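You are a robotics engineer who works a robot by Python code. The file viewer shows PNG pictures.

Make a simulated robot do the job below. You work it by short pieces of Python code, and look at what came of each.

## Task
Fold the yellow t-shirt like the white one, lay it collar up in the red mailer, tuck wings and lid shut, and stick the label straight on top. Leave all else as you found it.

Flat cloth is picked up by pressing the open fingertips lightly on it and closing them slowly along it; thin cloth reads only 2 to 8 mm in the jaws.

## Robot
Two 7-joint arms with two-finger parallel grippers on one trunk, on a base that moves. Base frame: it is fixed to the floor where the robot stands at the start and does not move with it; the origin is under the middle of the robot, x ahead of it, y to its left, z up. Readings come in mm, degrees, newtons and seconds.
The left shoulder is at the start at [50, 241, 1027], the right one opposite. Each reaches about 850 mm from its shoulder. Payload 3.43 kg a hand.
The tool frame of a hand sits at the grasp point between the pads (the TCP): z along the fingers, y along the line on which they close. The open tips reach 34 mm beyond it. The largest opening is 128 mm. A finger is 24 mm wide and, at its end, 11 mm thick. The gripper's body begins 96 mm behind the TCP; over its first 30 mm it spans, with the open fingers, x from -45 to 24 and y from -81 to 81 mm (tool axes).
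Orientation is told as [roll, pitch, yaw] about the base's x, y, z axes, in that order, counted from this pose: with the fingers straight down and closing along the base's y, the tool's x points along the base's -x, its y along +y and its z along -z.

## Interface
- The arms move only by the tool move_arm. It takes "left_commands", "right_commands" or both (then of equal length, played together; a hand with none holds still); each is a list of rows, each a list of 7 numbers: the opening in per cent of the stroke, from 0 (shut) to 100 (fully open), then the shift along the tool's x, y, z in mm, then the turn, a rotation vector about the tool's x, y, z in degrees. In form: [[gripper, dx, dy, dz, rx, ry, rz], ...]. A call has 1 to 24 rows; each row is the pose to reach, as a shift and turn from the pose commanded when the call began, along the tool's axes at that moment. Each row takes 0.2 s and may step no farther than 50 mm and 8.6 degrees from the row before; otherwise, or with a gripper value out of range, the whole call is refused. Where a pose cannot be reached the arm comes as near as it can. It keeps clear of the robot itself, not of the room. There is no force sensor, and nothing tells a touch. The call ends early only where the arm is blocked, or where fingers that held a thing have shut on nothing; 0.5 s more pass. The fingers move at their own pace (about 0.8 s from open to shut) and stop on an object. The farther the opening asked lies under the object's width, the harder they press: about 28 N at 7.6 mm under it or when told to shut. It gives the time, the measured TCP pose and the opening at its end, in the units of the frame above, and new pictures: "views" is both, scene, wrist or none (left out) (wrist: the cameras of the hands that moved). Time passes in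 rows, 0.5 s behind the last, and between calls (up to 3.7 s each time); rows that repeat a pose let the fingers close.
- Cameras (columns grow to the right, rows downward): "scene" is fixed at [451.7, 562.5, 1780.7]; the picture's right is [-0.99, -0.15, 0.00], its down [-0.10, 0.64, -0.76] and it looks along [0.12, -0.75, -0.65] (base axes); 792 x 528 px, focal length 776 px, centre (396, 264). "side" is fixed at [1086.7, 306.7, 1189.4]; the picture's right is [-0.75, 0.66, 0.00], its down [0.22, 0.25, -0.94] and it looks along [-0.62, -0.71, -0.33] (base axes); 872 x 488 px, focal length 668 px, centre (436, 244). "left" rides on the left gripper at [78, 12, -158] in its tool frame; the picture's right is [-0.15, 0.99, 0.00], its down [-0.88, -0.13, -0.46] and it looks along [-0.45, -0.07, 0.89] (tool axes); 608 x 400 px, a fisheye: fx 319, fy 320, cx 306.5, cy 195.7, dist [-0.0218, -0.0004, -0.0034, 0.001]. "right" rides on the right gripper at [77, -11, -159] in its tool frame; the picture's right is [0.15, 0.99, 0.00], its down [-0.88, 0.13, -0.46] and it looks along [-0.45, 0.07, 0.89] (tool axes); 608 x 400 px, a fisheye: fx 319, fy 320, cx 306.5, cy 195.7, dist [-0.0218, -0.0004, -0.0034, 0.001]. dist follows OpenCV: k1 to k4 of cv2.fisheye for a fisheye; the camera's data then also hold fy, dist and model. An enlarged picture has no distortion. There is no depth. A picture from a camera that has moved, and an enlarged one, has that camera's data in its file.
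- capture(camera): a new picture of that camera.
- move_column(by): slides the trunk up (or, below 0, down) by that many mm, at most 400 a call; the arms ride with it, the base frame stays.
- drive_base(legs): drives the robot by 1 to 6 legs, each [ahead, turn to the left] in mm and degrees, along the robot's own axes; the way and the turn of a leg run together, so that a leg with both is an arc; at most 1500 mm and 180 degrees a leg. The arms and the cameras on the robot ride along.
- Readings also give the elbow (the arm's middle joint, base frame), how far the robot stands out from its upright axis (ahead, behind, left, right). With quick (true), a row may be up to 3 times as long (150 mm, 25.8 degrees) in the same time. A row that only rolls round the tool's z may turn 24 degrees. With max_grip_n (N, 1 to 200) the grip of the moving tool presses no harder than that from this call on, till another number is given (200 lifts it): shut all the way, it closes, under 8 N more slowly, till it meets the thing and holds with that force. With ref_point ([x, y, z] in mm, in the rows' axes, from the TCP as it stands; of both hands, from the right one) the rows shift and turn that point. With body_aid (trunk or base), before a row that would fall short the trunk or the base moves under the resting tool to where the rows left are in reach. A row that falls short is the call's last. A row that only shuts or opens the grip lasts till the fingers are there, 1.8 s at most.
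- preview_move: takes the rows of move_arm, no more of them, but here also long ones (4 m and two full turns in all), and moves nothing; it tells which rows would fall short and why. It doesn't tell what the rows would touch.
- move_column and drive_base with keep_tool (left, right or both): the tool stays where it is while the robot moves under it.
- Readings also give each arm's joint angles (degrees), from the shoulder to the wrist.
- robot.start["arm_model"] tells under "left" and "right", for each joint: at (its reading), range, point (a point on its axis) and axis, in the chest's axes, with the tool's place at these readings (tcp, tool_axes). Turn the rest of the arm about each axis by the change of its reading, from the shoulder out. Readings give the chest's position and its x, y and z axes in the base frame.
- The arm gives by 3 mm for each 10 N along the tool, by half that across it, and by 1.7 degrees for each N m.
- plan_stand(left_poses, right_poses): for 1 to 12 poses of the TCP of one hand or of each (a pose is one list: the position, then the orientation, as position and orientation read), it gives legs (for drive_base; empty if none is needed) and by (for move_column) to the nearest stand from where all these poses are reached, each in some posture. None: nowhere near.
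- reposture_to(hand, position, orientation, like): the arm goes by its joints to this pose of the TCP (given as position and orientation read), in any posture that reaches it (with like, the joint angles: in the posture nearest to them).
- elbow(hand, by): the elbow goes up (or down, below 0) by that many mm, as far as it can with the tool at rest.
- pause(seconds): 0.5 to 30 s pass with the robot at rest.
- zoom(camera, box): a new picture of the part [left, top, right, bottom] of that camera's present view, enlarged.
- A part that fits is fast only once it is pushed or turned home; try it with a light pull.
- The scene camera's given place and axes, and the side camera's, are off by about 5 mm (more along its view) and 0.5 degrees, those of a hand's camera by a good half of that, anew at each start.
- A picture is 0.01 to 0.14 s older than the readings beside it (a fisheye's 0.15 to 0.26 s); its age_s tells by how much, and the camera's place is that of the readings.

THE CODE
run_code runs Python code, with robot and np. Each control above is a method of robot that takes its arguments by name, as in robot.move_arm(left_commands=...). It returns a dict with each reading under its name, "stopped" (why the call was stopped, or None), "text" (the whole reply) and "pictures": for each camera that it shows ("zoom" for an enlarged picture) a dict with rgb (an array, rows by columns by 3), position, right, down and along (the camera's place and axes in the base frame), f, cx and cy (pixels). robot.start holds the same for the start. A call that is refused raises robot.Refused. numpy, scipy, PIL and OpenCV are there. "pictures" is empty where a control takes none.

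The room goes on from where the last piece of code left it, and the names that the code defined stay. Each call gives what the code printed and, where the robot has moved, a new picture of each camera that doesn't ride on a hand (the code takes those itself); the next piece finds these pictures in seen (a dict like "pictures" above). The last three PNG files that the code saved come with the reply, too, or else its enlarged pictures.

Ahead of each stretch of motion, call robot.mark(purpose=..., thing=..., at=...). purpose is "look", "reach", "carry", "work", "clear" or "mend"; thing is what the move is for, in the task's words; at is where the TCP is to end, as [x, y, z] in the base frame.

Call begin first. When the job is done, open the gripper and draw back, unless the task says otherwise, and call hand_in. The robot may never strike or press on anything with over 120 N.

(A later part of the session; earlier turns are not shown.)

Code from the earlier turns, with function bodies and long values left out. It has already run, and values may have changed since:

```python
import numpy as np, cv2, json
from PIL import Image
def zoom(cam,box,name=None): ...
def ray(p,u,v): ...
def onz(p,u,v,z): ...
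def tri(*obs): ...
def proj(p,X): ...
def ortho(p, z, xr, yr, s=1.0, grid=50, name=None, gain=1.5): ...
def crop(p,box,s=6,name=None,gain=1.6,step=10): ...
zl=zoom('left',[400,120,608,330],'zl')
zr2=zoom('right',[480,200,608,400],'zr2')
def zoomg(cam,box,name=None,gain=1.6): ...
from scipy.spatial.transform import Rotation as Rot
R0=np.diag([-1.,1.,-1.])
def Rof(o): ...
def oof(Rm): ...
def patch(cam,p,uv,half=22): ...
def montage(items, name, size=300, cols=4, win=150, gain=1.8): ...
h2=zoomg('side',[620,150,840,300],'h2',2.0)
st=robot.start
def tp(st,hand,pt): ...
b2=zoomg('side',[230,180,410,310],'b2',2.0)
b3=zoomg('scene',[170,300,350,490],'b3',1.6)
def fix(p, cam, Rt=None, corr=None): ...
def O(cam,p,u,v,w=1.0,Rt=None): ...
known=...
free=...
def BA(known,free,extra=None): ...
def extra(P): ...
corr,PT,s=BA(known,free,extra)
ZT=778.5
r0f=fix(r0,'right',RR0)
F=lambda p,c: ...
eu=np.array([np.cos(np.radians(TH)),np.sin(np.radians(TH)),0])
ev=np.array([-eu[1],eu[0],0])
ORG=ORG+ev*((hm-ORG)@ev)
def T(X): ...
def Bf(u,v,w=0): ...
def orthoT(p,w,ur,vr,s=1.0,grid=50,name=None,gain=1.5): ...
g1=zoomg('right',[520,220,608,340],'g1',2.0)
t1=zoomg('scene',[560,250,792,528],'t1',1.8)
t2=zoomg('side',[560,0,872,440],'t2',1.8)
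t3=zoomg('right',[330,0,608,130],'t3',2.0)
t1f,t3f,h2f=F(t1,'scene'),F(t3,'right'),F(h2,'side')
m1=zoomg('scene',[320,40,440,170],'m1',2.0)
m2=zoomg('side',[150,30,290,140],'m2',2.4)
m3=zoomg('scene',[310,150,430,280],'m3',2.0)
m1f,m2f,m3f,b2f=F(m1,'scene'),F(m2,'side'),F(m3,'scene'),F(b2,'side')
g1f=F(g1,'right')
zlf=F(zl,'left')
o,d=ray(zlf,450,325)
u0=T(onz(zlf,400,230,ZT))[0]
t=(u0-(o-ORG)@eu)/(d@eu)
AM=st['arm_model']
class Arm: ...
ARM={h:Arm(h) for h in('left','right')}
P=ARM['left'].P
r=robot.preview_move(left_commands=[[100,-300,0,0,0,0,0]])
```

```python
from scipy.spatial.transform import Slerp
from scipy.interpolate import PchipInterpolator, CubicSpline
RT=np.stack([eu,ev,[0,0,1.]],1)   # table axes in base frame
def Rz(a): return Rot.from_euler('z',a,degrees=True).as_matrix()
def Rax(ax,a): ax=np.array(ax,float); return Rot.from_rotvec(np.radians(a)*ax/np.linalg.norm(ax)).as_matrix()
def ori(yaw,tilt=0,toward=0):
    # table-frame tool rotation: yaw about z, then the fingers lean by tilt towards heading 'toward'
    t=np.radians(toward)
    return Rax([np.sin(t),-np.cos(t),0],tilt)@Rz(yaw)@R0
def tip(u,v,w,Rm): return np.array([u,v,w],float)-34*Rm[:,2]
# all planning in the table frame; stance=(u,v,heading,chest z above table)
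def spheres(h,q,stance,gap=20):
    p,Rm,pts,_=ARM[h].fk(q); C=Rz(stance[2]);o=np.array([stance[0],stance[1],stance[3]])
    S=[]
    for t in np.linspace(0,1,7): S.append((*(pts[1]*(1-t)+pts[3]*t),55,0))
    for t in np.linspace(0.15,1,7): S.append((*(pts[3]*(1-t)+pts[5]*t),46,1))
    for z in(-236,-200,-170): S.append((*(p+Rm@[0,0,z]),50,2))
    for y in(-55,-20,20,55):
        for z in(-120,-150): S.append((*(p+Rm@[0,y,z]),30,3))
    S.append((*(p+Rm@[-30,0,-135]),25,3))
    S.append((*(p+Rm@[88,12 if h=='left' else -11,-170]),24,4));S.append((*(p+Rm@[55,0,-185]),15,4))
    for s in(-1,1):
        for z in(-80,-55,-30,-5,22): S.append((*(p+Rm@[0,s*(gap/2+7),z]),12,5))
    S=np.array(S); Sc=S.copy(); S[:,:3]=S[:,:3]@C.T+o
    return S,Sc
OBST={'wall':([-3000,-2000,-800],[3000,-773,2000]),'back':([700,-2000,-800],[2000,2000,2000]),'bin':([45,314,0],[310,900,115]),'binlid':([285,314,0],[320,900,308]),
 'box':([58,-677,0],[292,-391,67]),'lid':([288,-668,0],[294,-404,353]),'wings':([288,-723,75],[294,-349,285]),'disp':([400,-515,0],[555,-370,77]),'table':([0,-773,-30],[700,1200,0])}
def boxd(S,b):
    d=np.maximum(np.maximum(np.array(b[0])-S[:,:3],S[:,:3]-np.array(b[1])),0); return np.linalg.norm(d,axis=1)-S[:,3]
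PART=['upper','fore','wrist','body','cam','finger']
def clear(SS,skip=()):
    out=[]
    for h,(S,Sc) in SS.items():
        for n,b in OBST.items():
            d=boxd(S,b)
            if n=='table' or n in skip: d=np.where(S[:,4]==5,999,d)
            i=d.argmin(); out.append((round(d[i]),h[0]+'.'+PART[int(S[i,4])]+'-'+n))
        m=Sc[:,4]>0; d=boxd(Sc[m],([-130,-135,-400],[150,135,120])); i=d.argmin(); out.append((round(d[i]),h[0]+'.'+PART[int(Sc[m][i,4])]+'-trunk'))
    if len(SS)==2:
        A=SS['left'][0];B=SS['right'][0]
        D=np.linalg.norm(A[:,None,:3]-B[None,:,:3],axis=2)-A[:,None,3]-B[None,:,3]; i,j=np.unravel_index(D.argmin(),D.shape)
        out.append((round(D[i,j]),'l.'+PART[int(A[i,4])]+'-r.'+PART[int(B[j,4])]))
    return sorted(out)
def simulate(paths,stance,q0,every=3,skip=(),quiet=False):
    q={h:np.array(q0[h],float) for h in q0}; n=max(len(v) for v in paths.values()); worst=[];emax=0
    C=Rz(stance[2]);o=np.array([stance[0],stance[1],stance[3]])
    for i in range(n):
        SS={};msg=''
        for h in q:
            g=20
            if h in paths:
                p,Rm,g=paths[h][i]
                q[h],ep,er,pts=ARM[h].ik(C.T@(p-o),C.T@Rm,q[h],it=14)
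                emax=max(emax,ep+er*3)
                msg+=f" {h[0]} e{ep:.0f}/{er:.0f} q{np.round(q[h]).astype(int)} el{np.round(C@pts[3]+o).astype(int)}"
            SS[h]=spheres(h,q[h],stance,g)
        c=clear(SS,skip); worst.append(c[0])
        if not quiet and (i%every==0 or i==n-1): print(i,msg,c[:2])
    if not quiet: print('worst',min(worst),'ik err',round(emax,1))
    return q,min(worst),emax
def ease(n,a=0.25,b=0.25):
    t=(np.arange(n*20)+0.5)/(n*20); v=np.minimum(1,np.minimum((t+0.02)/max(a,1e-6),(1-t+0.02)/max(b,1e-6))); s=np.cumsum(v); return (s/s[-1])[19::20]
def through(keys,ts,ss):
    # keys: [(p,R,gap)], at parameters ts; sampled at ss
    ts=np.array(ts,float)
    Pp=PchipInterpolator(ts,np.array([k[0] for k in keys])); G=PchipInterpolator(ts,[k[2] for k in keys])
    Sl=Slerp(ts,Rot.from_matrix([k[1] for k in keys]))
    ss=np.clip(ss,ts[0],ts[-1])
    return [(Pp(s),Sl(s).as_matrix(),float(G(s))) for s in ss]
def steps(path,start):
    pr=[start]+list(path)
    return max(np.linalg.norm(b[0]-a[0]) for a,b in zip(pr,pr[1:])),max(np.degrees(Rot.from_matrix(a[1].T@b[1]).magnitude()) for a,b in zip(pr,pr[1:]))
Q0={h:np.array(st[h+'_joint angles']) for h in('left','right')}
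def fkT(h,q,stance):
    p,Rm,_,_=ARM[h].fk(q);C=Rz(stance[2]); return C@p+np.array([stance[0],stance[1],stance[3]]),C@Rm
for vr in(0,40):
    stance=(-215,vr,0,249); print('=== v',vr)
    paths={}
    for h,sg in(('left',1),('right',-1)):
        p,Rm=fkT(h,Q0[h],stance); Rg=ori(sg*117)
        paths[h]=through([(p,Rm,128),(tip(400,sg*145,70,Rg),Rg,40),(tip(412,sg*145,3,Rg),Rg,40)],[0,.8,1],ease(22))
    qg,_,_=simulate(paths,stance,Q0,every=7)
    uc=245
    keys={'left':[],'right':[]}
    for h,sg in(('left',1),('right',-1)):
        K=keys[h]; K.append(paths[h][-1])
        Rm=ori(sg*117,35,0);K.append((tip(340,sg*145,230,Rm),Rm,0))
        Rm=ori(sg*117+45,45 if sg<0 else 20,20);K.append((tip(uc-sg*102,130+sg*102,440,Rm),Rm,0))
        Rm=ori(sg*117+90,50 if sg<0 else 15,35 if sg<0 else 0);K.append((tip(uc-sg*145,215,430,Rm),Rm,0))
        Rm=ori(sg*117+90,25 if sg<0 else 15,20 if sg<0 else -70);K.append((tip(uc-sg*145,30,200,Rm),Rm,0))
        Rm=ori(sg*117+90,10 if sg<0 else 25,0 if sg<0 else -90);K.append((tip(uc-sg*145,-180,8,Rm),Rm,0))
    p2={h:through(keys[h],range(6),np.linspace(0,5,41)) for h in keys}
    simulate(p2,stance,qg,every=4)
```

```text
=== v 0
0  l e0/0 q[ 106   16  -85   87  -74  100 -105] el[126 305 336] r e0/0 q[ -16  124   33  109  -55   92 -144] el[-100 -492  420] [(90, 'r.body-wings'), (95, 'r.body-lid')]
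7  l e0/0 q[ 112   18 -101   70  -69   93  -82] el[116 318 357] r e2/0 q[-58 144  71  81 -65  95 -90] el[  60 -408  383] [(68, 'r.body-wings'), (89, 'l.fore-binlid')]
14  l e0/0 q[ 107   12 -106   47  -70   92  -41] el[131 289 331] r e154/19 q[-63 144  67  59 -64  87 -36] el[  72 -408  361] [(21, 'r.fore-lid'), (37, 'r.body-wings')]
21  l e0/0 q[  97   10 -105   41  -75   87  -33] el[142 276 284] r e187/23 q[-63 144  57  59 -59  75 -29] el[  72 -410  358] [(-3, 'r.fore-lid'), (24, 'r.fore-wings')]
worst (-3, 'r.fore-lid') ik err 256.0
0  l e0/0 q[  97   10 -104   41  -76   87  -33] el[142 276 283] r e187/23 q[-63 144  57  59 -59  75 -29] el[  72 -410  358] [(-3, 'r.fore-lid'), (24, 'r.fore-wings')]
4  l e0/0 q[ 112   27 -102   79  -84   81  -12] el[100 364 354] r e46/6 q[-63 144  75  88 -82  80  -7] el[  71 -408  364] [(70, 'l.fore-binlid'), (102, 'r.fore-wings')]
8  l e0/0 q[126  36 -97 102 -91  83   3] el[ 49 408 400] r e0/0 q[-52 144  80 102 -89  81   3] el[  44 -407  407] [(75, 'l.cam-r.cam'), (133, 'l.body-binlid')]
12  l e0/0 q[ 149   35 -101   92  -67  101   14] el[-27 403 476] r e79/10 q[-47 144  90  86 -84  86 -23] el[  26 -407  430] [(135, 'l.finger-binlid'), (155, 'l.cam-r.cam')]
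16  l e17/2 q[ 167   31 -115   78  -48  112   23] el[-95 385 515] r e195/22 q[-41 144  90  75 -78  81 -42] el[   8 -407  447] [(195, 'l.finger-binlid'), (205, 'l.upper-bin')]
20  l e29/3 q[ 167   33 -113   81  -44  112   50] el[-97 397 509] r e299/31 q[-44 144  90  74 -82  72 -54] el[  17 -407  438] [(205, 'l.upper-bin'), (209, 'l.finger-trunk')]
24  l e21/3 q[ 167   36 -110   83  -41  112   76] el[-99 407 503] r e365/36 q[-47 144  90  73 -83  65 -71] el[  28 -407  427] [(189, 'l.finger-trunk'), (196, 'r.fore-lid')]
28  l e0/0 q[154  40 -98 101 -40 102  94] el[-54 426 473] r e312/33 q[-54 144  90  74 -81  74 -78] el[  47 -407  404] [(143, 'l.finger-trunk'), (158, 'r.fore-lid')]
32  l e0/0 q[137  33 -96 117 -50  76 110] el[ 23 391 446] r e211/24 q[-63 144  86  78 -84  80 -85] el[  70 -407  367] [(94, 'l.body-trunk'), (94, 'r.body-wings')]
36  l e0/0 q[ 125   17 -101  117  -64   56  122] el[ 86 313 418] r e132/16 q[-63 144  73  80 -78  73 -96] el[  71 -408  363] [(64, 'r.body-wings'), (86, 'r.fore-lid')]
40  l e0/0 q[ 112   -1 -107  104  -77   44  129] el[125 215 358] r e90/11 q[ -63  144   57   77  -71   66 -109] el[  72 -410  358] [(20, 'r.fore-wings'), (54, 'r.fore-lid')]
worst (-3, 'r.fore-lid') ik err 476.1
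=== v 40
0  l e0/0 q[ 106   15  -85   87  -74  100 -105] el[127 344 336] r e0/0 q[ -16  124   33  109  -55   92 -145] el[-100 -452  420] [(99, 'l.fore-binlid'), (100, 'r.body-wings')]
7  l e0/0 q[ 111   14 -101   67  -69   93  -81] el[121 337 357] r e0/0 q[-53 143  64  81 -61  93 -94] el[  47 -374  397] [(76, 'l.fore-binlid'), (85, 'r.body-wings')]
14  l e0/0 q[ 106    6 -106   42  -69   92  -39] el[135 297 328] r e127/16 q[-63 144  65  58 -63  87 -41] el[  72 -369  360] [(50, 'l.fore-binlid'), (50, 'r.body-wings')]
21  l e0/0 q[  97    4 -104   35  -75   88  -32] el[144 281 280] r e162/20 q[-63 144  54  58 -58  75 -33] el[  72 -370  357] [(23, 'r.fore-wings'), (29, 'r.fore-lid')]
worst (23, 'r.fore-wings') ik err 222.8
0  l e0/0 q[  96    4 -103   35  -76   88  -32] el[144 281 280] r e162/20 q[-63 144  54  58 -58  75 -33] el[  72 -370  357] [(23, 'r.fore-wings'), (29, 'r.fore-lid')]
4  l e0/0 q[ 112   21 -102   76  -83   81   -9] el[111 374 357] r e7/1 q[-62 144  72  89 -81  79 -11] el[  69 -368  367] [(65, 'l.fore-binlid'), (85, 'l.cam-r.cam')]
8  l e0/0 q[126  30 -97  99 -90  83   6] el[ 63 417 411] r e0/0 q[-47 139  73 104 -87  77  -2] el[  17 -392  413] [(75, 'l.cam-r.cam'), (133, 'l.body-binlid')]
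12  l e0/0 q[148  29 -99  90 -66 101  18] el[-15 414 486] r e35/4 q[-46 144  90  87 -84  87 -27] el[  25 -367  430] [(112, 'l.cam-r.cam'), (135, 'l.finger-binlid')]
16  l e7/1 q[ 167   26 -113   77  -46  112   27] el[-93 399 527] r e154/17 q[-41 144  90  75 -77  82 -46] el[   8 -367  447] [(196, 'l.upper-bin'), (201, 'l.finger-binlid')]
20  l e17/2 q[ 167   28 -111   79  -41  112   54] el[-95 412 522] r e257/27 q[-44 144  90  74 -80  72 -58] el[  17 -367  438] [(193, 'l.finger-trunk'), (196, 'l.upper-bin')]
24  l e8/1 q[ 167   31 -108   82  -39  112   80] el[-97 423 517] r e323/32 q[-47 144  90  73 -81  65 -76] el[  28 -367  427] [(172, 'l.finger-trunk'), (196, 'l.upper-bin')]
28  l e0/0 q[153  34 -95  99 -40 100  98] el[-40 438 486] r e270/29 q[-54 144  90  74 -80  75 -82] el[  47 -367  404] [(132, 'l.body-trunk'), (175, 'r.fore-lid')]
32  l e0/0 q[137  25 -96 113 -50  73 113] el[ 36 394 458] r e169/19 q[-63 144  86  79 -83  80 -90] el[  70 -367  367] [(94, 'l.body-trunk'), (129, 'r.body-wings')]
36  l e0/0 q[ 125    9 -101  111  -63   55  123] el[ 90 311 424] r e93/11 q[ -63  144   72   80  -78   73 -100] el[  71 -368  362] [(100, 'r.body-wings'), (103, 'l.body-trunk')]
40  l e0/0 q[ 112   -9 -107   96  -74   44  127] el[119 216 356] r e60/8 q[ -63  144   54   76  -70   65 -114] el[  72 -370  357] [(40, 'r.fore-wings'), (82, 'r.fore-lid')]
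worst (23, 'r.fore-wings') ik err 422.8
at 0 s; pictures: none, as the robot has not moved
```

```python
for vr,hd in((0,0),(35,-5),(44,0)):
    stance=(-215,vr,hd,249); print('=== v',vr,hd)
    qg={};paths={}
    for h,sg in(('left',1),('right',-1)):
        Rg=ori(sg*115); p=tip(412,sg*135,3,Rg); C=Rz(hd);o=np.array([stance[0],stance[1],stance[3]])
        qg[h],ep,er,pts=ARM[h].ik(C.T@(p-o),C.T@Rg,[100,15,-100,45,-75,88,-35]); print(h,qg[h],round(ep,1),round(er,1),C@pts[3]+o)
        paths[h]=[(p,Rg,40)]
    uc=245; stance=(-215,vr,hd,249+170)
    keys={'left':[],'right':[]}
    for h,sg in(('left',1),('right',-1)):
        K=keys[h]
        Rm=ori(sg*115,30,0);K.append((tip(300,sg*135,400,Rm),Rm,0))
        Rm=ori(sg*115+45,30 if sg<0 else 15,20);K.append((tip(uc-sg*95,110+sg*95,415,Rm),Rm,0))
        Rm=ori(sg*115+90,35 if sg<0 else 5,35 if sg<0 else 0);K.append((tip(uc-sg*135,205,400,Rm),Rm,0))
        Rm=ori(sg*115+90,20 if sg<0 else 15,20 if sg<0 else -70);K.append((tip(uc-sg*135,30,200,Rm),Rm,0))
        Rm=ori(sg*115+90,10 if sg<0 else 25,0 if sg<0 else -90);K.append((tip(uc-sg*135,-170,8,Rm),Rm,0))
    p2={h:through(keys[h],range(5),np.linspace(0,4,33)) for h in keys}
    simulate(p2,stance,qg,every=4)
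```

```text
=== v 0 0
left [ 95.5   8.9 -99.1  39.8 -80.2  88.9 -34.6] 0.0 0.0 [143.2 269.6 275.4]
right [ 95.5   9.  -99.1  39.9 -80.2  88.9 -34.6] 0.0 0.0 [ 143.2 -269.8  275.3]
0  l e0/0 q[125  36 -92 104 -86  90   3] el[ 52 406 569] r e0/0 q[125  36 -92 104 -86  90   3] el[  52 -406  569] [(53, 'l.cam-r.cam'), (179, 'l.fore-trunk')]
4  l e0/0 q[136  43 -95 113 -71  97  27] el[  3 438 591] r e0/0 q[123  26 -91  94 -85  86 -18] el[  75 -360  577] [(53, 'l.cam-r.cam'), (141, 'l.body-trunk')]
8  l e0/0 q[ 148   45 -104  115  -58   99   46] el[-37 448 612] r e0/0 q[121  14 -90  81 -84  82 -41] el[  97 -299  576] [(51, 'l.cam-r.cam'), (129, 'l.body-trunk')]
12  l e0/0 q[ 150   47 -107  115  -51   99   68] el[-48 454 613] r e0/0 q[118  -4 -89  61 -86  77 -65] el[ 106 -199  565] [(32, 'l.cam-r.cam'), (123, 'l.body-trunk')]
16  l e0/0 q[ 149   50 -107  116  -48   98   89] el[-49 465 601] r e0/0 q[115 -18 -89  41 -85  72 -93] el[  97 -128  542] [(37, 'l.body-r.cam'), (122, 'l.body-trunk')]
20  l e0/0 q[ 136   48 -103  126  -56   82  100] el[ -7 458 575] r e0/0 q[110  -8 -93  55 -86  74 -90] el[ 122 -178  520] [(48, 'l.cam-r.cam'), (109, 'l.wrist-trunk')]
24  l e0/0 q[ 118   31 -108  130  -80   59  120] el[ 81 385 543] r e0/0 q[ 101    7 -100   72  -91   71  -89] el[ 140 -260  474] [(48, 'l.cam-r.cam'), (101, 'l.wrist-trunk')]
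28  l e0/0 q[ 100   15 -111  118  -99   51  131] el[136 302 465] r e0/0 q[  92   18 -104   76  -95   67  -95] el[ 136 -317  426] [(52, 'l.cam-r.cam'), (113, 'l.wrist-trunk')]
32  l e0/0 q[  80    0 -111   96 -109   46  128] el[139 225 356] r e0/0 q[  83   25 -106   70  -98   63 -107] el[ 120 -356  376] [(59, 'l.cam-r.cam'), (68, 'r.fore-wings')]
worst (32, 'l.cam-r.cam') ik err 0.0
=== v 35 -5
left [  96.5   14.6 -100.    48.2  -79.8   88.   -27.1] 0.0 0.0 [163.2 303.6 280. ]
right [ 94.    0.7 -97.5  26.1 -81.5  90.4 -44.8] 0.0 0.0 [ 123.7 -220.2  268.1]
0  l e0/0 q[126  36 -93 106 -86  92   9] el[ 82 418 574] r e0/0 q[122  35 -90 101 -87  89  -3] el[  24 -390  560] [(53, 'l.cam-r.cam'), (172, 'l.fore-trunk')]
4  l e0/0 q[139  42 -97 115 -69  98  33] el[ 33 449 601] r e0/0 q[121  25 -89  92 -85  85 -24] el[  49 -346  569] [(53, 'l.cam-r.cam'), (132, 'l.body-trunk')]
8  l e0/0 q[ 150   44 -104  116  -55   99   53] el[ -4 463 619] r e0/0 q[120  14 -88  80 -84  82 -46] el[  74 -286  570] [(51, 'l.cam-r.cam'), (119, 'l.body-trunk')]
12  l e0/0 q[ 151   46 -105  117  -49   99   75] el[-11 470 617] r e0/0 q[118  -4 -87  61 -85  76 -68] el[  89 -189  562] [(32, 'l.cam-r.cam'), (106, 'l.body-trunk')]
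16  l e0/0 q[ 150   49 -105  118  -47   98   97] el[-11 482 604] r e0/0 q[115 -18 -88  42 -83  71 -96] el[  84 -120  543] [(37, 'l.body-r.cam'), (105, 'l.body-trunk')]
20  l e0/0 q[ 136   47 -102  128  -56   82  108] el[ 33 469 580] r e0/0 q[110  -9 -93  55 -84  73 -94] el[ 104 -167  520] [(48, 'l.cam-r.cam'), (94, 'l.wrist-trunk')]
24  l e0/0 q[ 119   29 -108  130  -81   59  128] el[115 382 549] r e0/0 q[ 101    5 -100   70  -90   70  -94] el[ 118 -245  473] [(48, 'l.cam-r.cam'), (95, 'l.wrist-trunk')]
28  l e0/0 q[ 100   13 -111  117 -100   51  138] el[162 296 467] r e0/0 q[  92   15 -104   72  -94   67 -101] el[ 112 -298  424] [(52, 'l.cam-r.cam'), (112, 'l.body-trunk')]
32  l e0/0 q[  80   -1 -111   94 -110   47  132] el[156 223 356] r e0/0 q[  82   21 -105   63  -96   63 -114] el[  97 -328  372] [(59, 'l.cam-r.cam'), (82, 'r.fore-wings')]
worst (32, 'l.cam-r.cam') ik err 0.0
=== v 44 0
left [ 94.7   1.3 -98.3  32.6 -80.6  89.6 -34.1] 0.0 0.0 [144.6 272.2 271.8]
right [ 95.9  15.2 -99.5  43.9 -80.3  88.6 -36.9] 0.0 0.0 [ 138.2 -259.1  276.9]
0  l e0/0 q[124  28 -91 100 -86  90   7] el[ 69 414 578] r e0/0 q[125  43 -92 106 -86  90  -2] el[  33 -394  556] [(53, 'l.cam-r.cam'), (169, 'l.fore-trunk')]
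4  l e0/0 q[135  35 -93 110 -71  97  32] el[ 24 447 605] r e0/0 q[123  33 -91  98 -85  86 -22] el[  61 -351  567] [(53, 'l.cam-r.cam'), (141, 'l.body-trunk')]
8  l e0/0 q[ 145   38 -100  112  -57   97   51] el[-14 461 626] r e0/0 q[121  22 -89  86 -84  83 -43] el[  88 -293  571] [(51, 'l.cam-r.cam'), (127, 'l.body-trunk')]
12  l e0/0 q[ 148   39 -103  113  -50   97   73] el[-26 467 629] r e0/0 q[118   4 -89  70 -86  77 -64] el[ 109 -201  566] [(32, 'l.cam-r.cam'), (112, 'l.body-trunk')]
16  l e0/0 q[ 146   42 -104  115  -47   95   95] el[-27 479 618] r e0/0 q[115  -7 -88  55 -86  72 -90] el[ 112 -139  547] [(37, 'l.body-r.cam'), (112, 'l.body-trunk')]
20  l e0/0 q[ 135   39 -101  124  -56   79  105] el[ 18 466 594] r e0/0 q[109   1 -93  65 -87  74 -89] el[ 128 -181  521] [(48, 'l.cam-r.cam'), (105, 'l.wrist-trunk')]
24  l e0/0 q[ 119   21 -108  125  -78   57  124] el[ 97 381 556] r e0/0 q[ 101   15 -100   78  -92   71  -90] el[ 135 -257  473] [(48, 'l.cam-r.cam'), (101, 'l.wrist-trunk')]
28  l e0/0 q[ 102    6 -112  112  -95   49  133] el[140 297 474] r e0/0 q[  92   25 -103   80  -96   67  -98] el[ 125 -309  425] [(52, 'l.cam-r.cam'), (113, 'l.wrist-trunk')]
32  l e0/0 q[  80   -8 -112   87 -105   45  127] el[134 224 361] r e0/0 q[  82   31 -105   71  -98   63 -111] el[ 107 -340  376] [(59, 'l.cam-r.cam'), (76, 'r.fore-wings')]
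worst (32, 'l.cam-r.cam') ik err 0.0
at 0 s; pictures: none, as the robot has not moved
```

```python
stance0=(-481,26,7.4,249)
pR=np.array([540,-190,930.]);RR=Rof([0,0,-100])
qR,ep,er,pts=ARM['right'].ik(pR-[0,0,1027.5],RR,[98,28,-95,70,-82,88,-40],center=0.0); print(qR,ep,er,pts[3]+[0,0,1027.5])
for t in np.linspace(0,1,11):
    q=Q0['right']*(1-t)+qR*t; p,Rm,pts,_=ARM['right'].fk(q)
    SS={'left':spheres('left',Q0['left'],stance0,128),'right':spheres('right',q,stance0,128)}
    print(round(t,1),p+[0,0,1027.5],Rm[:,2]*100,pts[3]+[0,0,1027.5],clear(SS)[:2])
RL=Rof(st['right_orientation']);d=RL.T@(np.array([620,-140,880.])-st['right_position'])
print(robot.preview_move(right_commands=[[40,*d,*np.degrees(Rot.from_matrix(RL.T@Rof([0,0,-115])).as_rotvec())]])['text'])
```

```text
[107.5  30.5 -92.9  73.8 -77.1  99.9 -35.9] 1.2926257845925712e-07 2.2795539083146557e-08 [ 314.8 -381.2 1109.9]
0.0 [ 367.4 -342.1  983.4] [  -0.    0. -100.] [ 109.4 -494.8 1196.8] [(160, 'l.finger-bin'), (165, 'r.finger-box')]
0.1 [ 366.5 -395.6  980.7] [  6.3  11.9 -99.1] [  72.9 -521.8 1158.7] [(160, 'l.finger-bin'), (163, 'r.finger-box')]
0.2 [ 366.7 -428.7  960.4] [ 11.   24.9 -96.2] [  55.  -540.4 1110.5] [(160, 'l.finger-bin'), (160, 'r.finger-box')]
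0.3 [ 375.6 -437.3  929.8] [ 12.9  37.7 -91.7] [  58.  -550.  1060.2] [(122, 'r.finger-box'), (160, 'l.finger-bin')]
0.4 [ 395.3 -421.4  898.7] [ 11.4  48.5 -86.7] [  81.1 -550.  1015.9] [(101, 'r.finger-box'), (160, 'l.finger-bin')]
0.5 [ 422.6 -385.3  875.5] [  6.4  55.7 -82.8] [ 120.5 -540.7  984.9] [(108, 'r.finger-box'), (160, 'l.finger-bin')]
0.6 [ 451.7 -336.4  864.3] [ -0.9  57.5 -81.8] [ 169.7 -522.5  972.5] [(98, 'r.body-box'), (151, 'r.body-table')]
0.7 [ 477.9 -284.3  865.1] [ -7.8  52.8 -84.6] [ 221.1 -496.2  980.8] [(131, 'r.body-box'), (158, 'r.body-table')]
0.8 [ 499.9 -238.1  876.1] [-11.4  41.1 -90.4] [ 266.7 -463.  1009.3] [(156, 'l.body-r.cam'), (160, 'l.finger-bin')]
0.9 [ 519.7 -205.4  896.6] [ -9.1  23.  -96.9] [ 299.6 -424.2 1054.2] [(102, 'l.body-r.cam'), (160, 'l.finger-bin')]
1.0 [ 540. -190.  930.] [  -0.   -0. -100.] [ 314.8 -381.2 1109.9] [(74, 'l.body-r.cam'), (160, 'l.finger-bin')]
right hand would fall short: row 1 (row 1: joint 1, 2 at its end (1 is at the shoulder); short by 114.0 mm and 38.0 degrees; another posture of the arm reaches the last pose; with body_aid the robot looks for a place from which the rows are in reach)
at 0 s; pictures: scene, side
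```

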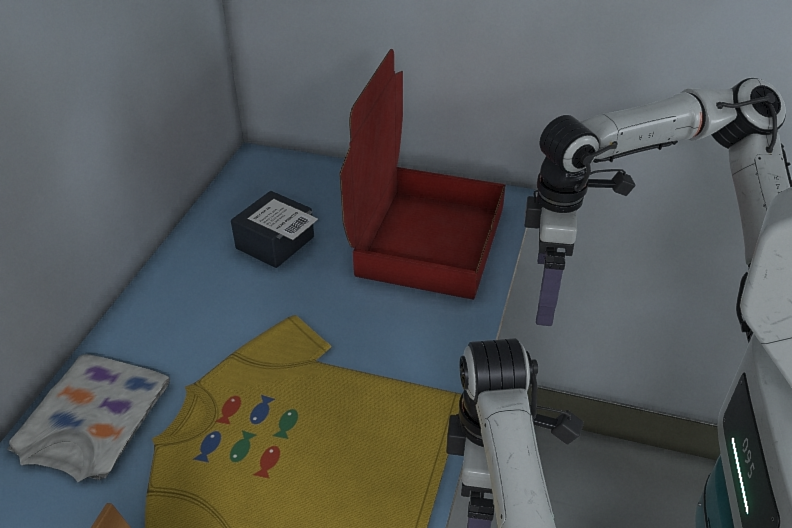

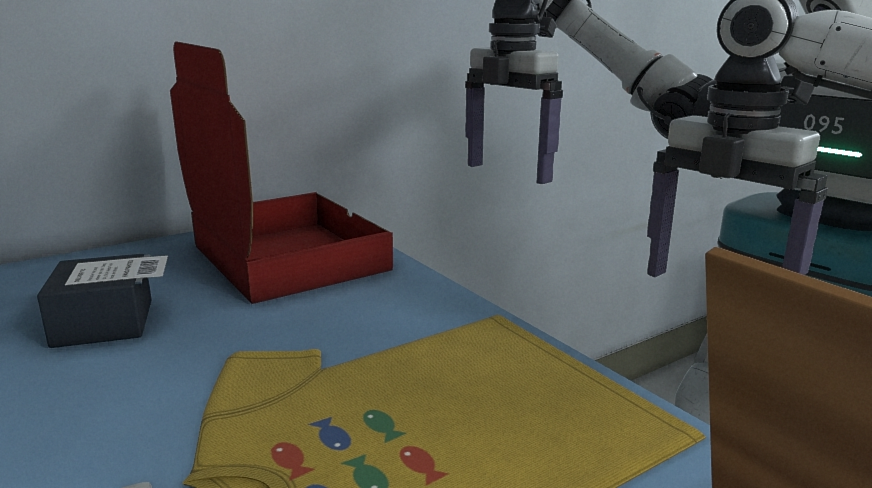

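```python
ST=dict(st); CMD={}; GAP={'left':128.,'right':128.}
def meas(h,s=None):
    s=s or ST; return T(s[h+'_position']),RT.T@Rof(s[h+'_orientation'])
def stance_now():
    c=T(ST['chest position']); ax=np.array(ST['chest axes'][0]); return (c[0],c[1],np.degrees(np.arctan2(ax@ev,ax@eu)),c[2])
def Qnow(): return {h:np.array(ST[h+'_joint angles']) for h in('left','right')}
def upd(r,resync=()):
    global ST
    ST={**ST,**{k:v for k,v in r.items() if k!='pictures'}}
    for h in resync: CMD[h]=meas(h)
def report():
    print('t',ST['t'],'stopped',ST['stopped'],'stance',np.round(stance_now(),1))
    for h in('left','right'):
        p,Rm=meas(h); 
        print(h,'tip',p+34*Rm[:,2],'meas-cmd',p-CMD[h][0],'rot',np.degrees(Rot.from_matrix(Rm@CMD[h][1].T).as_rotvec()),'gap',ST[h+'_finger_gap'],'q',np.round(ST[h+'_joint angles']).astype(int),'el',T(ST[h+'_elbow']).round())
upd(st,('left','right'))
pR=np.array([530,-185,908.]);RR=Rof([0,0,-100])
qR,ep,er,pts=ARM['right'].ik(pR-[0,0,1027.5],RR,[104,28,-93,74,-78,95,-36],center=0.0); print(qR)
robot.mark(purpose='reach',thing='yellow t-shirt',at=pR.tolist())
r=robot.reposture_to(hand='right',position=pR.tolist(),orientation=[0,0,-100],like=qR.tolist())
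print(r['text']); upd(r,('right',)); report()
def drive_sim(legs,stance,q,n=6):
    u,v,hd,z=stance; w=[]
    for L_,a in legs:
        for k in range(n):
            hm_=np.radians(hd+a/n/2); u+=L_/n*np.cos(hm_); v+=L_/n*np.sin(hm_); hd+=a/n
            w.append(clear({h:spheres(h,q[h],(u,v,hd,z),GAP[h]) for h in q})[:2])
    return (u,v,hd,z),sorted(set(x for y in w for x in y))[:8]
print(drive_sim([[134,-22.2],[134,14.8]],stance_now(),Qnow()))
```

```text
[106.   32.1 -93.7  78.7 -77.6  97.3 -33. ]
t: 4.4
left_position: [439.4, 24.9, 933.2]
left_orientation: [0.0, 0.1, 0.1]
left_finger_gap: 128.0
left_joint angles: [102.1, 14.8, -79.9, 87.8, -78.5, 103.5, -104.5]
left_elbow: [347.0, 301.0, 1096.0]
right_position: [529.9, -184.8, 907.8]
right_orientation: [0.0, -0.2, -100.1]
right_finger_gap: 128.0
right_joint angles: [104.6, 32.0, -91.8, 78.8, -79.1, 98.4, -32.6]
right_elbow: [315.0, -389.0, 1097.0]
trunk travel left (down, up): [-199.0, 202.0]
robot x, y, heading: [-1.9, -0.9, -0.1]
stands out: [610.0, 280.0, 360.0, 450.0]
chest position: [-0.0, -0.0, 1028.4]
chest axes: [[1.0, 0.0, 0.0], [0.0, 1.0, 0.0], [0.0, 0.0, 1.0]]
t 4.4 stopped None stance [-479.2   26.9    7.5  249.9]
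left tip [-46.8 108.8 120.7] meas-cmd [-0.1 -0.  -0.2] rot [0. 0. 0.] gap 128.0 q [ 102   15  -80   88  -78  104 -104] el [-174.  370.  318.]
right tip [ 70.3 -87.5  95.3] meas-cmd [0. 0. 0.] rot [0. 0. 0.] gap 128.0 q [105  32 -92  79 -79  98 -33] el [-116. -318.  318.]
((np.float64(-213.712241667589), np.float64(1.4453765679965578), np.float64(0.08030100718654509), np.float64(249.9000000000001)), [(53, 'r.body-wings'), (59, 'r.body-wings'), (61, 'l.body-r.cam'), (66, 'r.body-wings'), (66, 'r.finger-box'), (72, 'r.fore-wings'), (79, 'r.body-wings'), (84, 'r.fore-wings')])
at 4 s; pictures: scene, side
```

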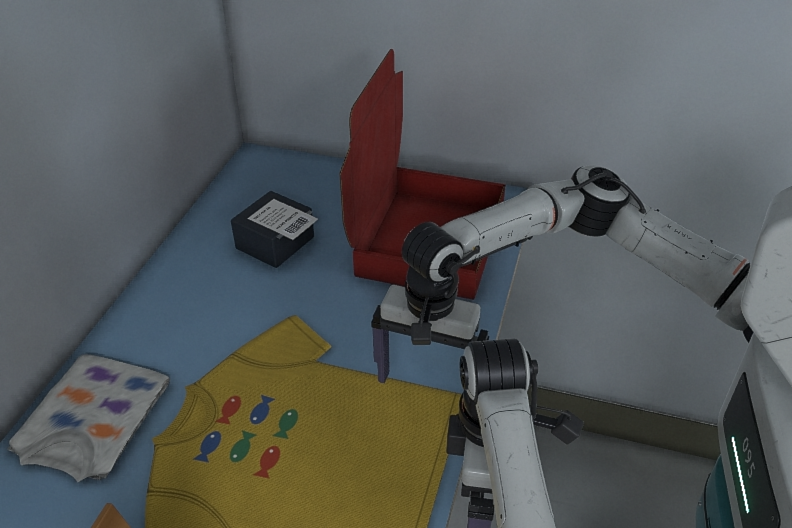

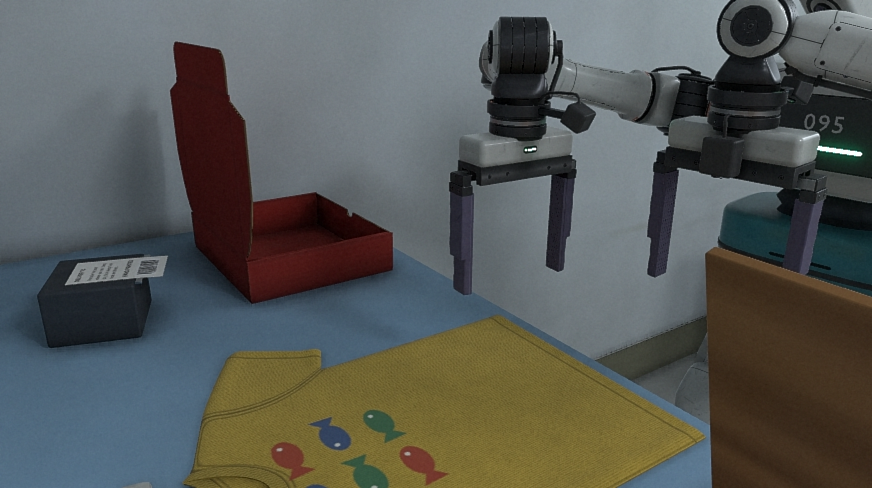

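```python
def snap(cam):
    p=robot.capture(camera=cam)['pictures'][cam]
    return fix(p,cam,Rof(ST[cam+'_orientation']) if cam in('left','right') else None)
def zm(cam,box,name=None,gain=1.6):
    p=zoomg(cam,[int(round(b)) for b in box],name,gain)
    Rt=Rof(ST[cam+'_orientation']) if cam in('left','right') else None
    q=fix(p,cam,Rt); q['raw']=p; q['Rt']=Rt; q['cam']=cam; return q
def save(p,name,gain=1.6,s=1):
    I=Image.fromarray(np.clip(p['rgb']*float(gain),0,255).astype(np.uint8))
    if s!=1: I=I.resize((int(I.size[0]*s),int(I.size[1]*s)),Image.BICUBIC)
    I.save(name+'.png')
def BT(P): P=np.array(P,float); return ORG+P@RT.T
def zat(cam,Pt,half,name=None,gain=1.6):
    p=snap(cam); u,v=proj(p,BT(Pt))[0]; H,W=p['rgb'].shape[:2]
    a=W/H if cam in('scene','side') else 1
    return zm(cam,[max(0,u-half*a),max(0,v-half),min(W,u+half*a),min(H,v+half)],name,gain)
def mark(purpose,thing,Pt): robot.mark(purpose=purpose,thing=thing,at=[round(float(x),1) for x in BT(Pt)])
r1=snap('right'); r1z=zm('right',[200,80,420,300]); ST1=dict(ST)
k1=zat('side',meas('right')[0],70)
mark('reach','yellow t-shirt',[316,-185,130])
r=robot.drive_base(legs=[[134,-22.2],[134,14.8]]); print(r['text']); upd(r,('left','right')); report()
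r2=snap('right');l2=snap('left');save(r2,'r2',1.8,1.5);save(l2,'l2',1.6,1.5)
```

```text
t: 7.1
left_position: [701.8, -92.5, 933.3]
left_orientation: [0.0, 0.1, -7.4]
left_finger_gap: 128.0
left_joint angles: [102.1, 14.8, -79.8, 87.7, -78.5, 103.5, -104.6]
left_elbow: [646.0, 193.0, 1096.0]
right_position: [763.7, -312.3, 908.0]
right_orientation: [0.0, -0.1, -107.6]
right_finger_gap: 128.0
right_joint angles: [104.6, 32.1, -91.7, 78.8, -79.0, 98.4, -32.6]
right_elbow: [523.0, -487.0, 1097.0]
trunk travel left (down, up): [-200.0, 201.0]
robot x, y, heading: [265.7, -59.4, -7.2]
stands out: [610.0, 280.0, 360.0, 450.0]
chest position: [262.5, -59.9, 1028.4]
chest axes: [[0.9914, -0.1307, -0.0002], [0.1307, 0.9914, -0.0001], [0.0002, 0.0001, 1.0]]
t 7.1 stopped None stance [-211.1    1.7   -0.   249.9]
left tip [228.6  26.5 120.8] meas-cmd [0. 0. 0.] rot [0. 0. 0.] gap 128.0 q [ 102   15  -80   88  -78  104 -105] el [136. 302. 318.]
right tip [ 318.7 -183.4   95.5] meas-cmd [0. 0. 0.] rot [0. 0. 0.] gap 128.0 q [105  32 -92  79 -79  98 -33] el [ 103. -388.  318.]
at 7 s; pictures: scene, side, r2.png, l2.png
```

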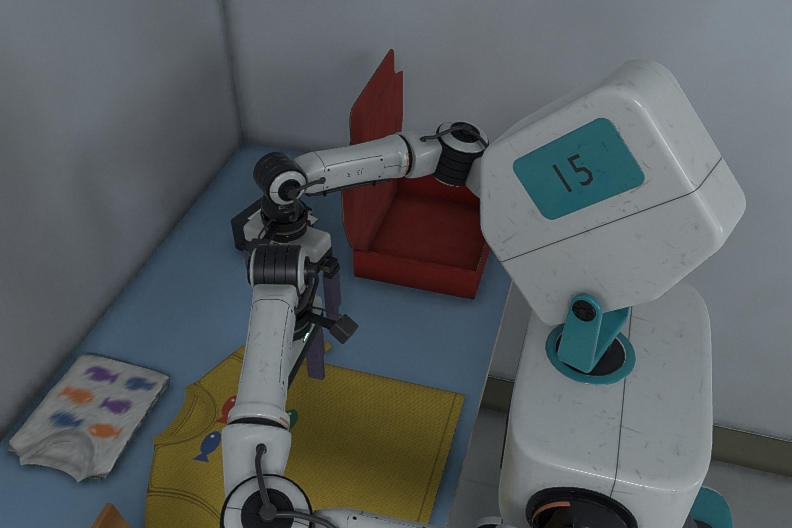

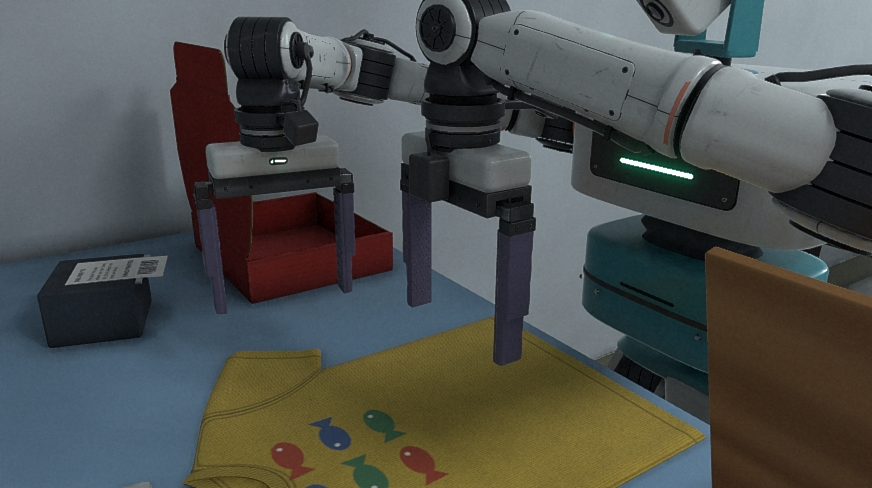

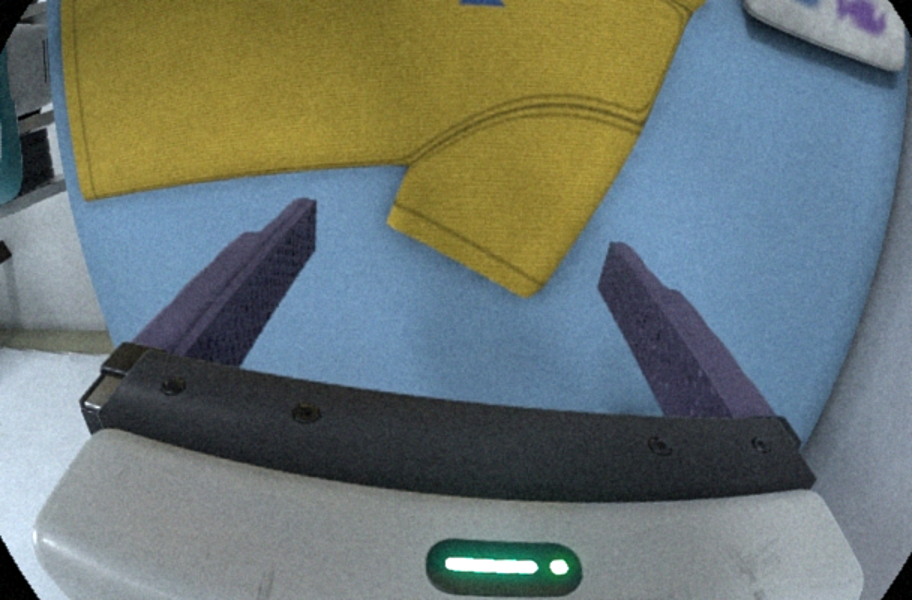

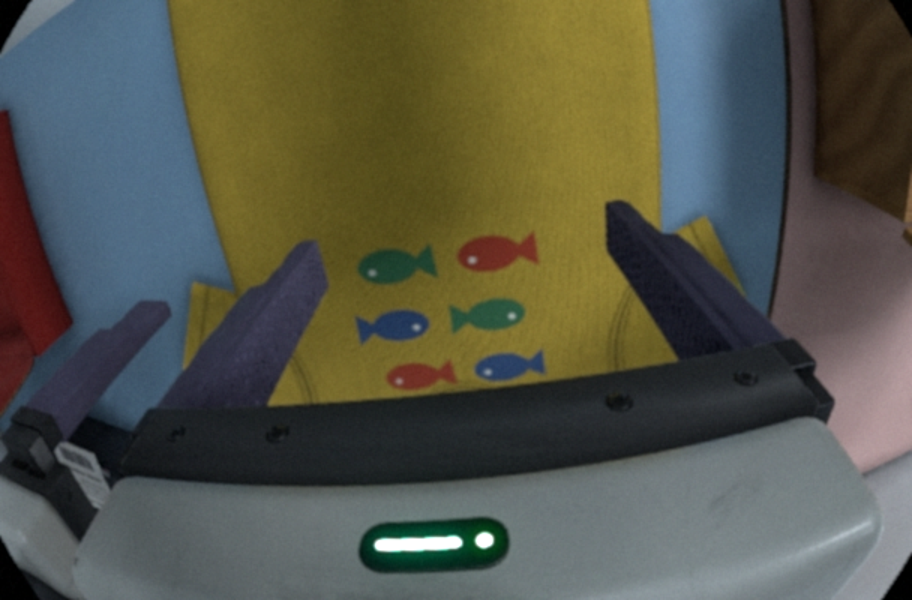

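```python
ST2=dict(ST)
c1=zm('left',[225,140,385,270],'c1',1.6)
c2=zm('side',[390,260,560,380],'c2',2.0)
c3=zm('side',[190,240,380,330],'c3',2.0)
for h,sy in(('left',-64),('left',64)):
    print(h,sy,proj(c2,[tp(ST2,h,[-12,sy,34]),tp(ST2,h,[12,sy,34])]).ravel())
for h,sy in(('right',-64),('right',64)):
    print(h,sy,proj(c3,[tp(ST2,h,[-12,sy,34]),tp(ST2,h,[12,sy,34])]).ravel())
print(proj(c1,[PT[n] for n in('e1','e2','e3','e4')]))
```

```text
left -64 [183.7 193.6 264.2 170.8]
left 64 [509.  409.6 596.3 378.1]
right -64 [677.3 246.3 704.1 281.3]
right 64 [161.6 330.8 175.5 370.7]
[[157.2 487.9]
 [201.4 353.3]
 [ 90.6 219.9]
 [337.7 189.3]]
at 7 s; pictures: c1.png, c2.png, c3.png
```

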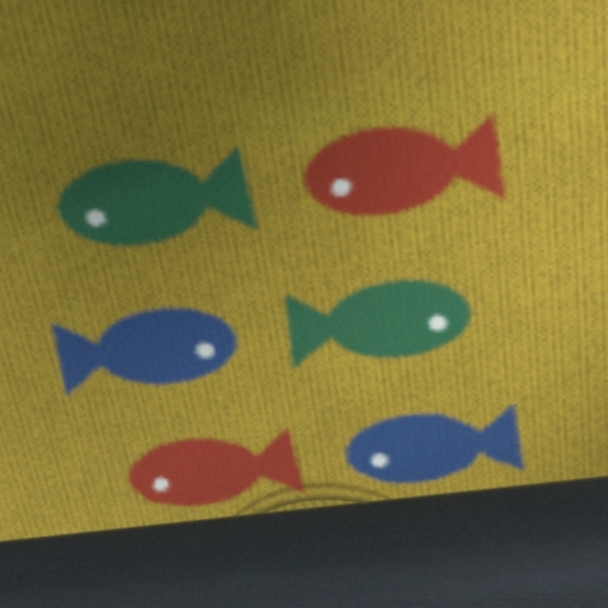

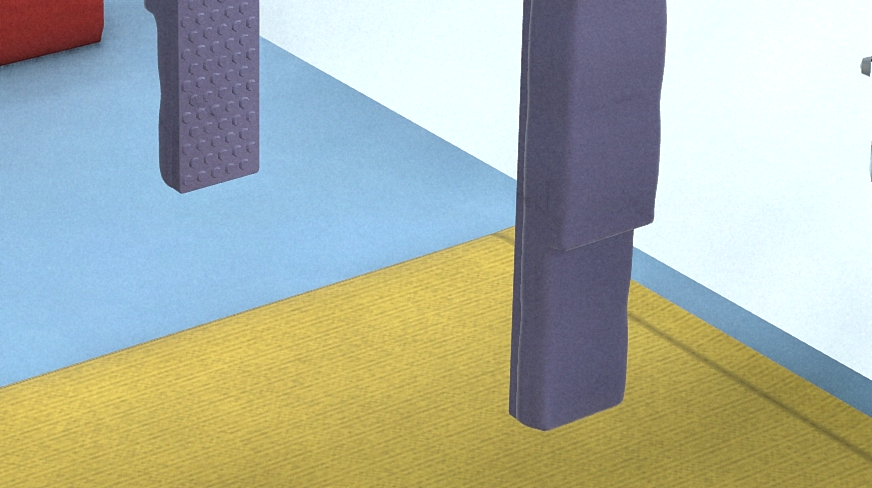

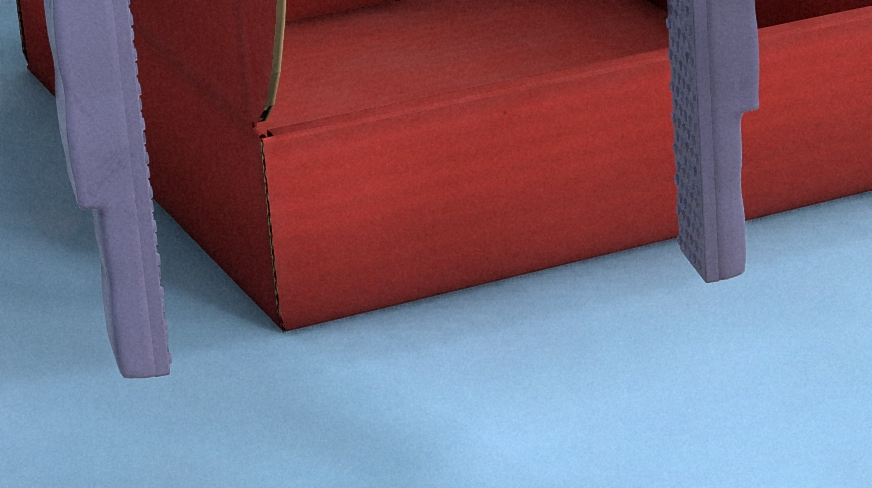

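```python
def O2(q,u,v,w=1.0): return (q['cam'],q['raw'],q['Rt'],np.array([u,v],float),w)
known+=[(tp(ST2,'left',[-12,-64,34]),[O2(c2,181,193)]),(tp(ST2,'left',[12,-64,34]),[O2(c2,259,172)]),(tp(ST2,'left',[-12,64,34]),[O2(c2,510,413)]),
 (tp(ST2,'right',[-12,-64,34]),[O2(c3,679,247)]),(tp(ST2,'right',[12,-64,34]),[O2(c3,706,282)]),(tp(ST2,'right',[12,64,34]),[O2(c3,170,375)])]
free['e1'].append(O2(c1,161,484));free['e2'].append(O2(c1,205.5,350.5));free['e3'].append(O2(c1,95.5,218));free['e4'].append(O2(c1,341,187))
free['e5']=[O2(c1,437.5,323),O('scene',b3,326,434)];free['e6']=[O2(c1,379.5,460),O('scene',b3,263.5,378.5)]
corr,PT,s=BA(known,free,extra); CORR=corr
np.set_printoptions(precision=2)
for c in corr: print(c,corr[c])
np.set_printoptions(precision=1)
for n in PT: print(n,T(PT[n]))
print('rms',np.sqrt(np.mean(s.fun**2)),np.abs(s.fun).max())
r2=snap('right');l2=snap('left')
orthoT(r2,3,(200,520),(-320,0),2.5,grid=20,name='o1',gain=1.8)
```

```text
scene [ 1.59  3.49 -0.43  0.51 -0.34  0.07]
side [ 4.95  7.03 -3.45  0.31 -0.16 -0.13]
left [-2.49 -1.39 -1.1   0.49 -0.2  -0.21]
right [-3.65 -1.19  2.32 -0.17 -0.18 -0.18]
hemR [  25.2 -166.5    1.5]
hemL [ 25.3 166.5   1.9]
bFLb [  57.8 -390.6    2.3]
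bFLt [  58.5 -389.6   67.4]
bBLb [ 291.6 -392.4    2.4]
bBLt [ 291.7 -391.3   67. ]
bFRt [  58.1 -675.9   67.4]
bBRin [ 284.9 -664.     9.3]
notch [  59.  -522.7   66. ]
e1 [385.6 -48.8   4.2]
e2 [336.2 -24.5   4.2]
e3 [286.6 -48.4   4.4]
e4 [286.8  24.8   4.2]
colR [475.4 -54.2   2.4]
lTL [ 516.  -414.    77.5]
lTR [ 492.7 -486.9   77.8]
lBR [ 384.2 -452.2   76.4]
lBL [ 407.6 -380.2   75.6]
e5 [336.5  48.5   3.3]
e6 [385.9  24.7   3.4]
rms 0.5606148221966628 1.8809036714596261
at 7 s; pictures: o1.png
```

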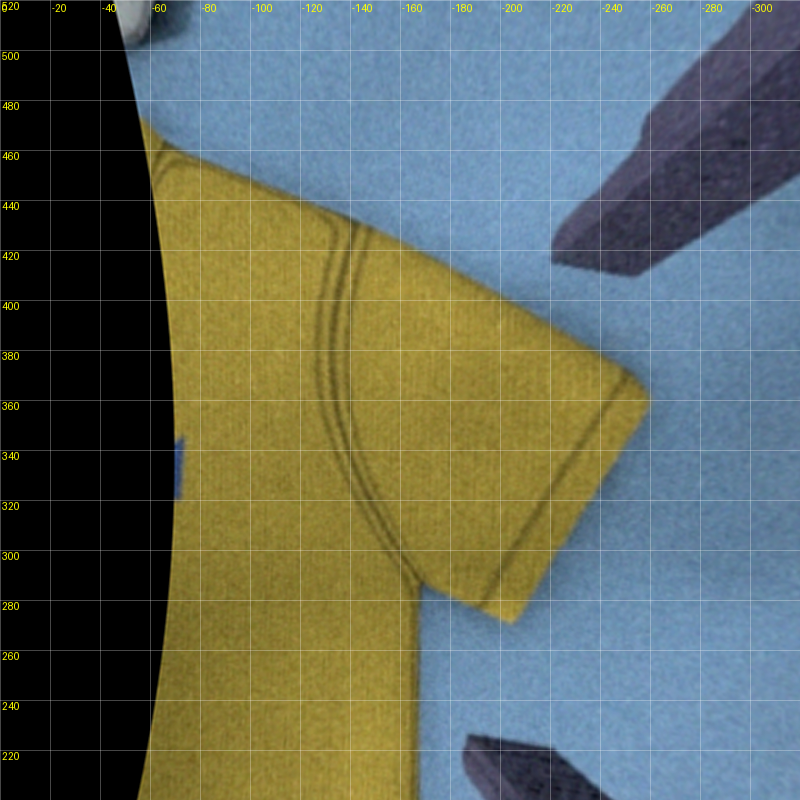

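```python
def rows_for(h,path):
    p0,R0_=CMD[h]; out=[]
    for p,Rm,g in path:
        out.append([float(np.clip(g/128*100,0,100)),*[float(x) for x in R0_.T@(p-p0)],*[float(x) for x in np.degrees(Rot.from_matrix(R0_.T@Rm).as_rotvec())]])
    return out
LOG=[]
def go(paths,preview=False,**kw):
    n=max(len(v) for v in paths.values())
    paths={h:list(v)+[v[-1]]*(n-len(v)) for h,v in paths.items()}
    if preview:
        idx=sorted(set(np.linspace(0,n-1,min(n,24)).round().astype(int)))
        r=robot.preview_move(**{h+'_commands':rows_for(h,[paths[h][i] for i in idx]) for h in paths}); print('preview:',r['text']); return r
    assert n<=24
    r=robot.move_arm(**{h+'_commands':rows_for(h,paths[h]) for h in paths},**kw)
    for h in paths: CMD[h]=paths[h][-1][:2]; GAP[h]=paths[h][-1][2]
    upd(r); LOG.append(r['text'])
    ex=[l for l in r['text'].split('\n') if l.split(':')[0] not in st]
    if ex: print('EXTRA',ex)
    report(); return r
def cur(h): return (CMD[h][0],CMD[h][1],GAP[h])
def K(u,v,w,Rm,g): return (tip(u,v,w,Rm),Rm,g)
def check(paths,every=6,skip=(),quiet=False):
    for h in paths: print(h,len(paths[h]),'max step',np.round(steps(paths[h],cur(h)),1))
    n=max(len(v) for v in paths.values())
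    return simulate({h:list(v)+[v[-1]]*(n-len(v)) for h,v in paths.items()},stance_now(),Qnow(),every,skip,quiet)
paths={}
for h,sg in(('left',1),('right',-1)):
    Rg=ori(sg*114)
    paths[h]=through([cur(h),K(409,sg*135,30,Rg,46),K(412.5,sg*135,2.0,Rg,46)],[0,.8,1],ease(21,.15,.3))
check(paths); go(paths,True)
```

```text
left 21 max step [24.4  8.3]
right 21 max step [11.7  1. ]
0  l e0/0 q[ 106   16  -85   87  -75  100 -104] el[131 307 335] r e0/0 q[106  31 -94  78 -78  97 -33] el[ 104 -384  324] [(58, 'l.body-r.cam'), (73, 'r.fore-wings')]
6  l e0/0 q[ 107   16 -100   66  -73   92  -82] el[130 309 337] r e0/0 q[ 105   20 -100   59  -75   93  -35] el[ 128 -325  324] [(71, 'l.body-r.cam'), (74, 'l.fore-binlid')]
12  l e0/0 q[ 102   11 -104   46  -74   90  -48] el[142 282 308] r e0/0 q[ 100   11 -101   45  -77   91  -35] el[ 142 -282  302] [(49, 'l.cam-r.cam'), (55, 'l.fore-binlid')]
18  l e0/0 q[  97    9 -103   42  -77   88  -35] el[146 274 284] r e0/0 q[  96   10 -101   42  -79   88  -35] el[ 146 -274  281] [(52, 'l.cam-r.cam'), (55, 'l.fore-binlid')]
20  l e0/0 q[  97   10 -102   42  -77   87  -35] el[146 275 281] r e0/0 q[  96   10 -100   42  -79   88  -35] el[ 146 -274  278] [(52, 'l.cam-r.cam'), (55, 'l.fore-binlid')]
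worst (49, 'l.body-r.cam') ik err 0.0
preview: every row is in reach
at 7 s; pictures: scene, side
```

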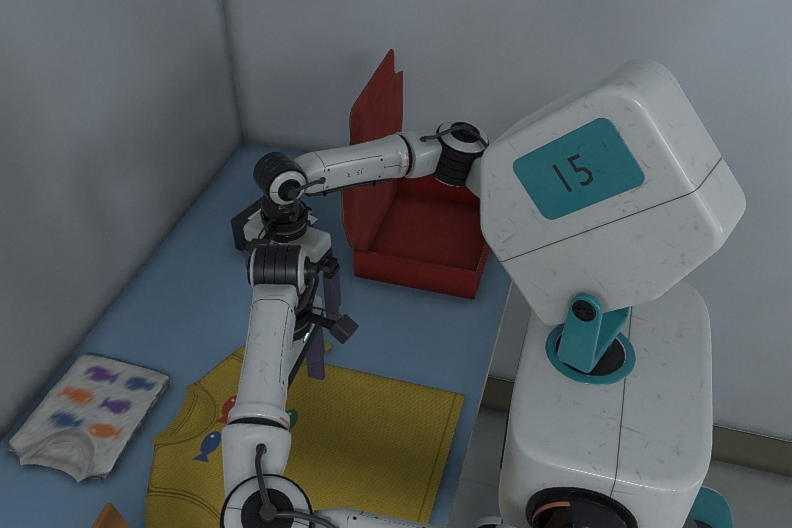

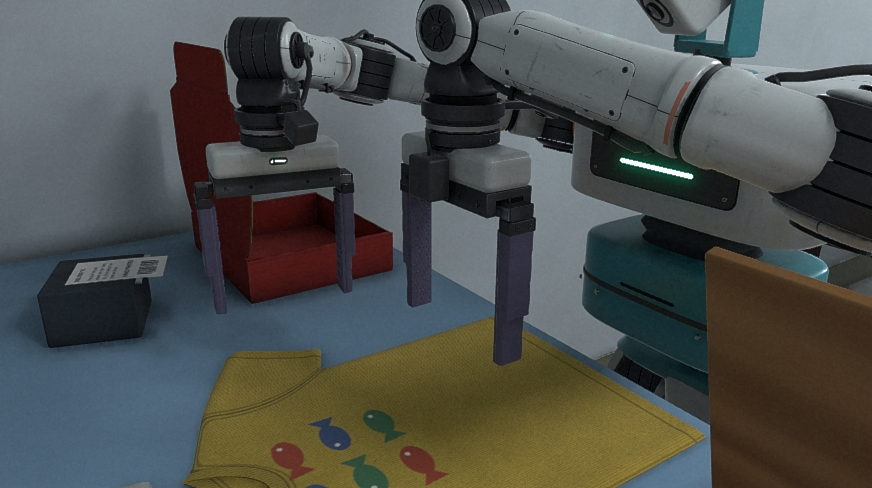

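```python
mark('reach','yellow t-shirt',paths['right'][-1][0])
go(paths)
a=zm('left',[220,90,400,270],'a',1.6); b=zm('right',[220,90,400,270],'b',2.0); c=zat('side',[412,-135,15],45,'c',1.8)
```

```text
EXTRA ["left joints allow a turn about the tool's z of: [130.0, -200.0]", "right joints allow a turn about the tool's z of: [210.0, -130.0]"]
t 11.7 stopped None stance [-211.     1.5   -0.   249.6]
left tip [412.9 134.9   3.1] meas-cmd [ 0.6 -0.1  1.1] rot [ 0.   0.2 -0.1] gap 46.1 q [ 93  10 -92  41 -87  92 -35] el [148. 274. 266.]
right tip [ 413.  -134.9    3.6] meas-cmd [ 0.5 -0.1  1.6] rot [0.2 0.  0.2] gap 46.1 q [ 94  10 -95  42 -84  90 -35] el [ 148. -276.  270.]
at 12 s; pictures: scene, side, a.png, b.png, c.png
```

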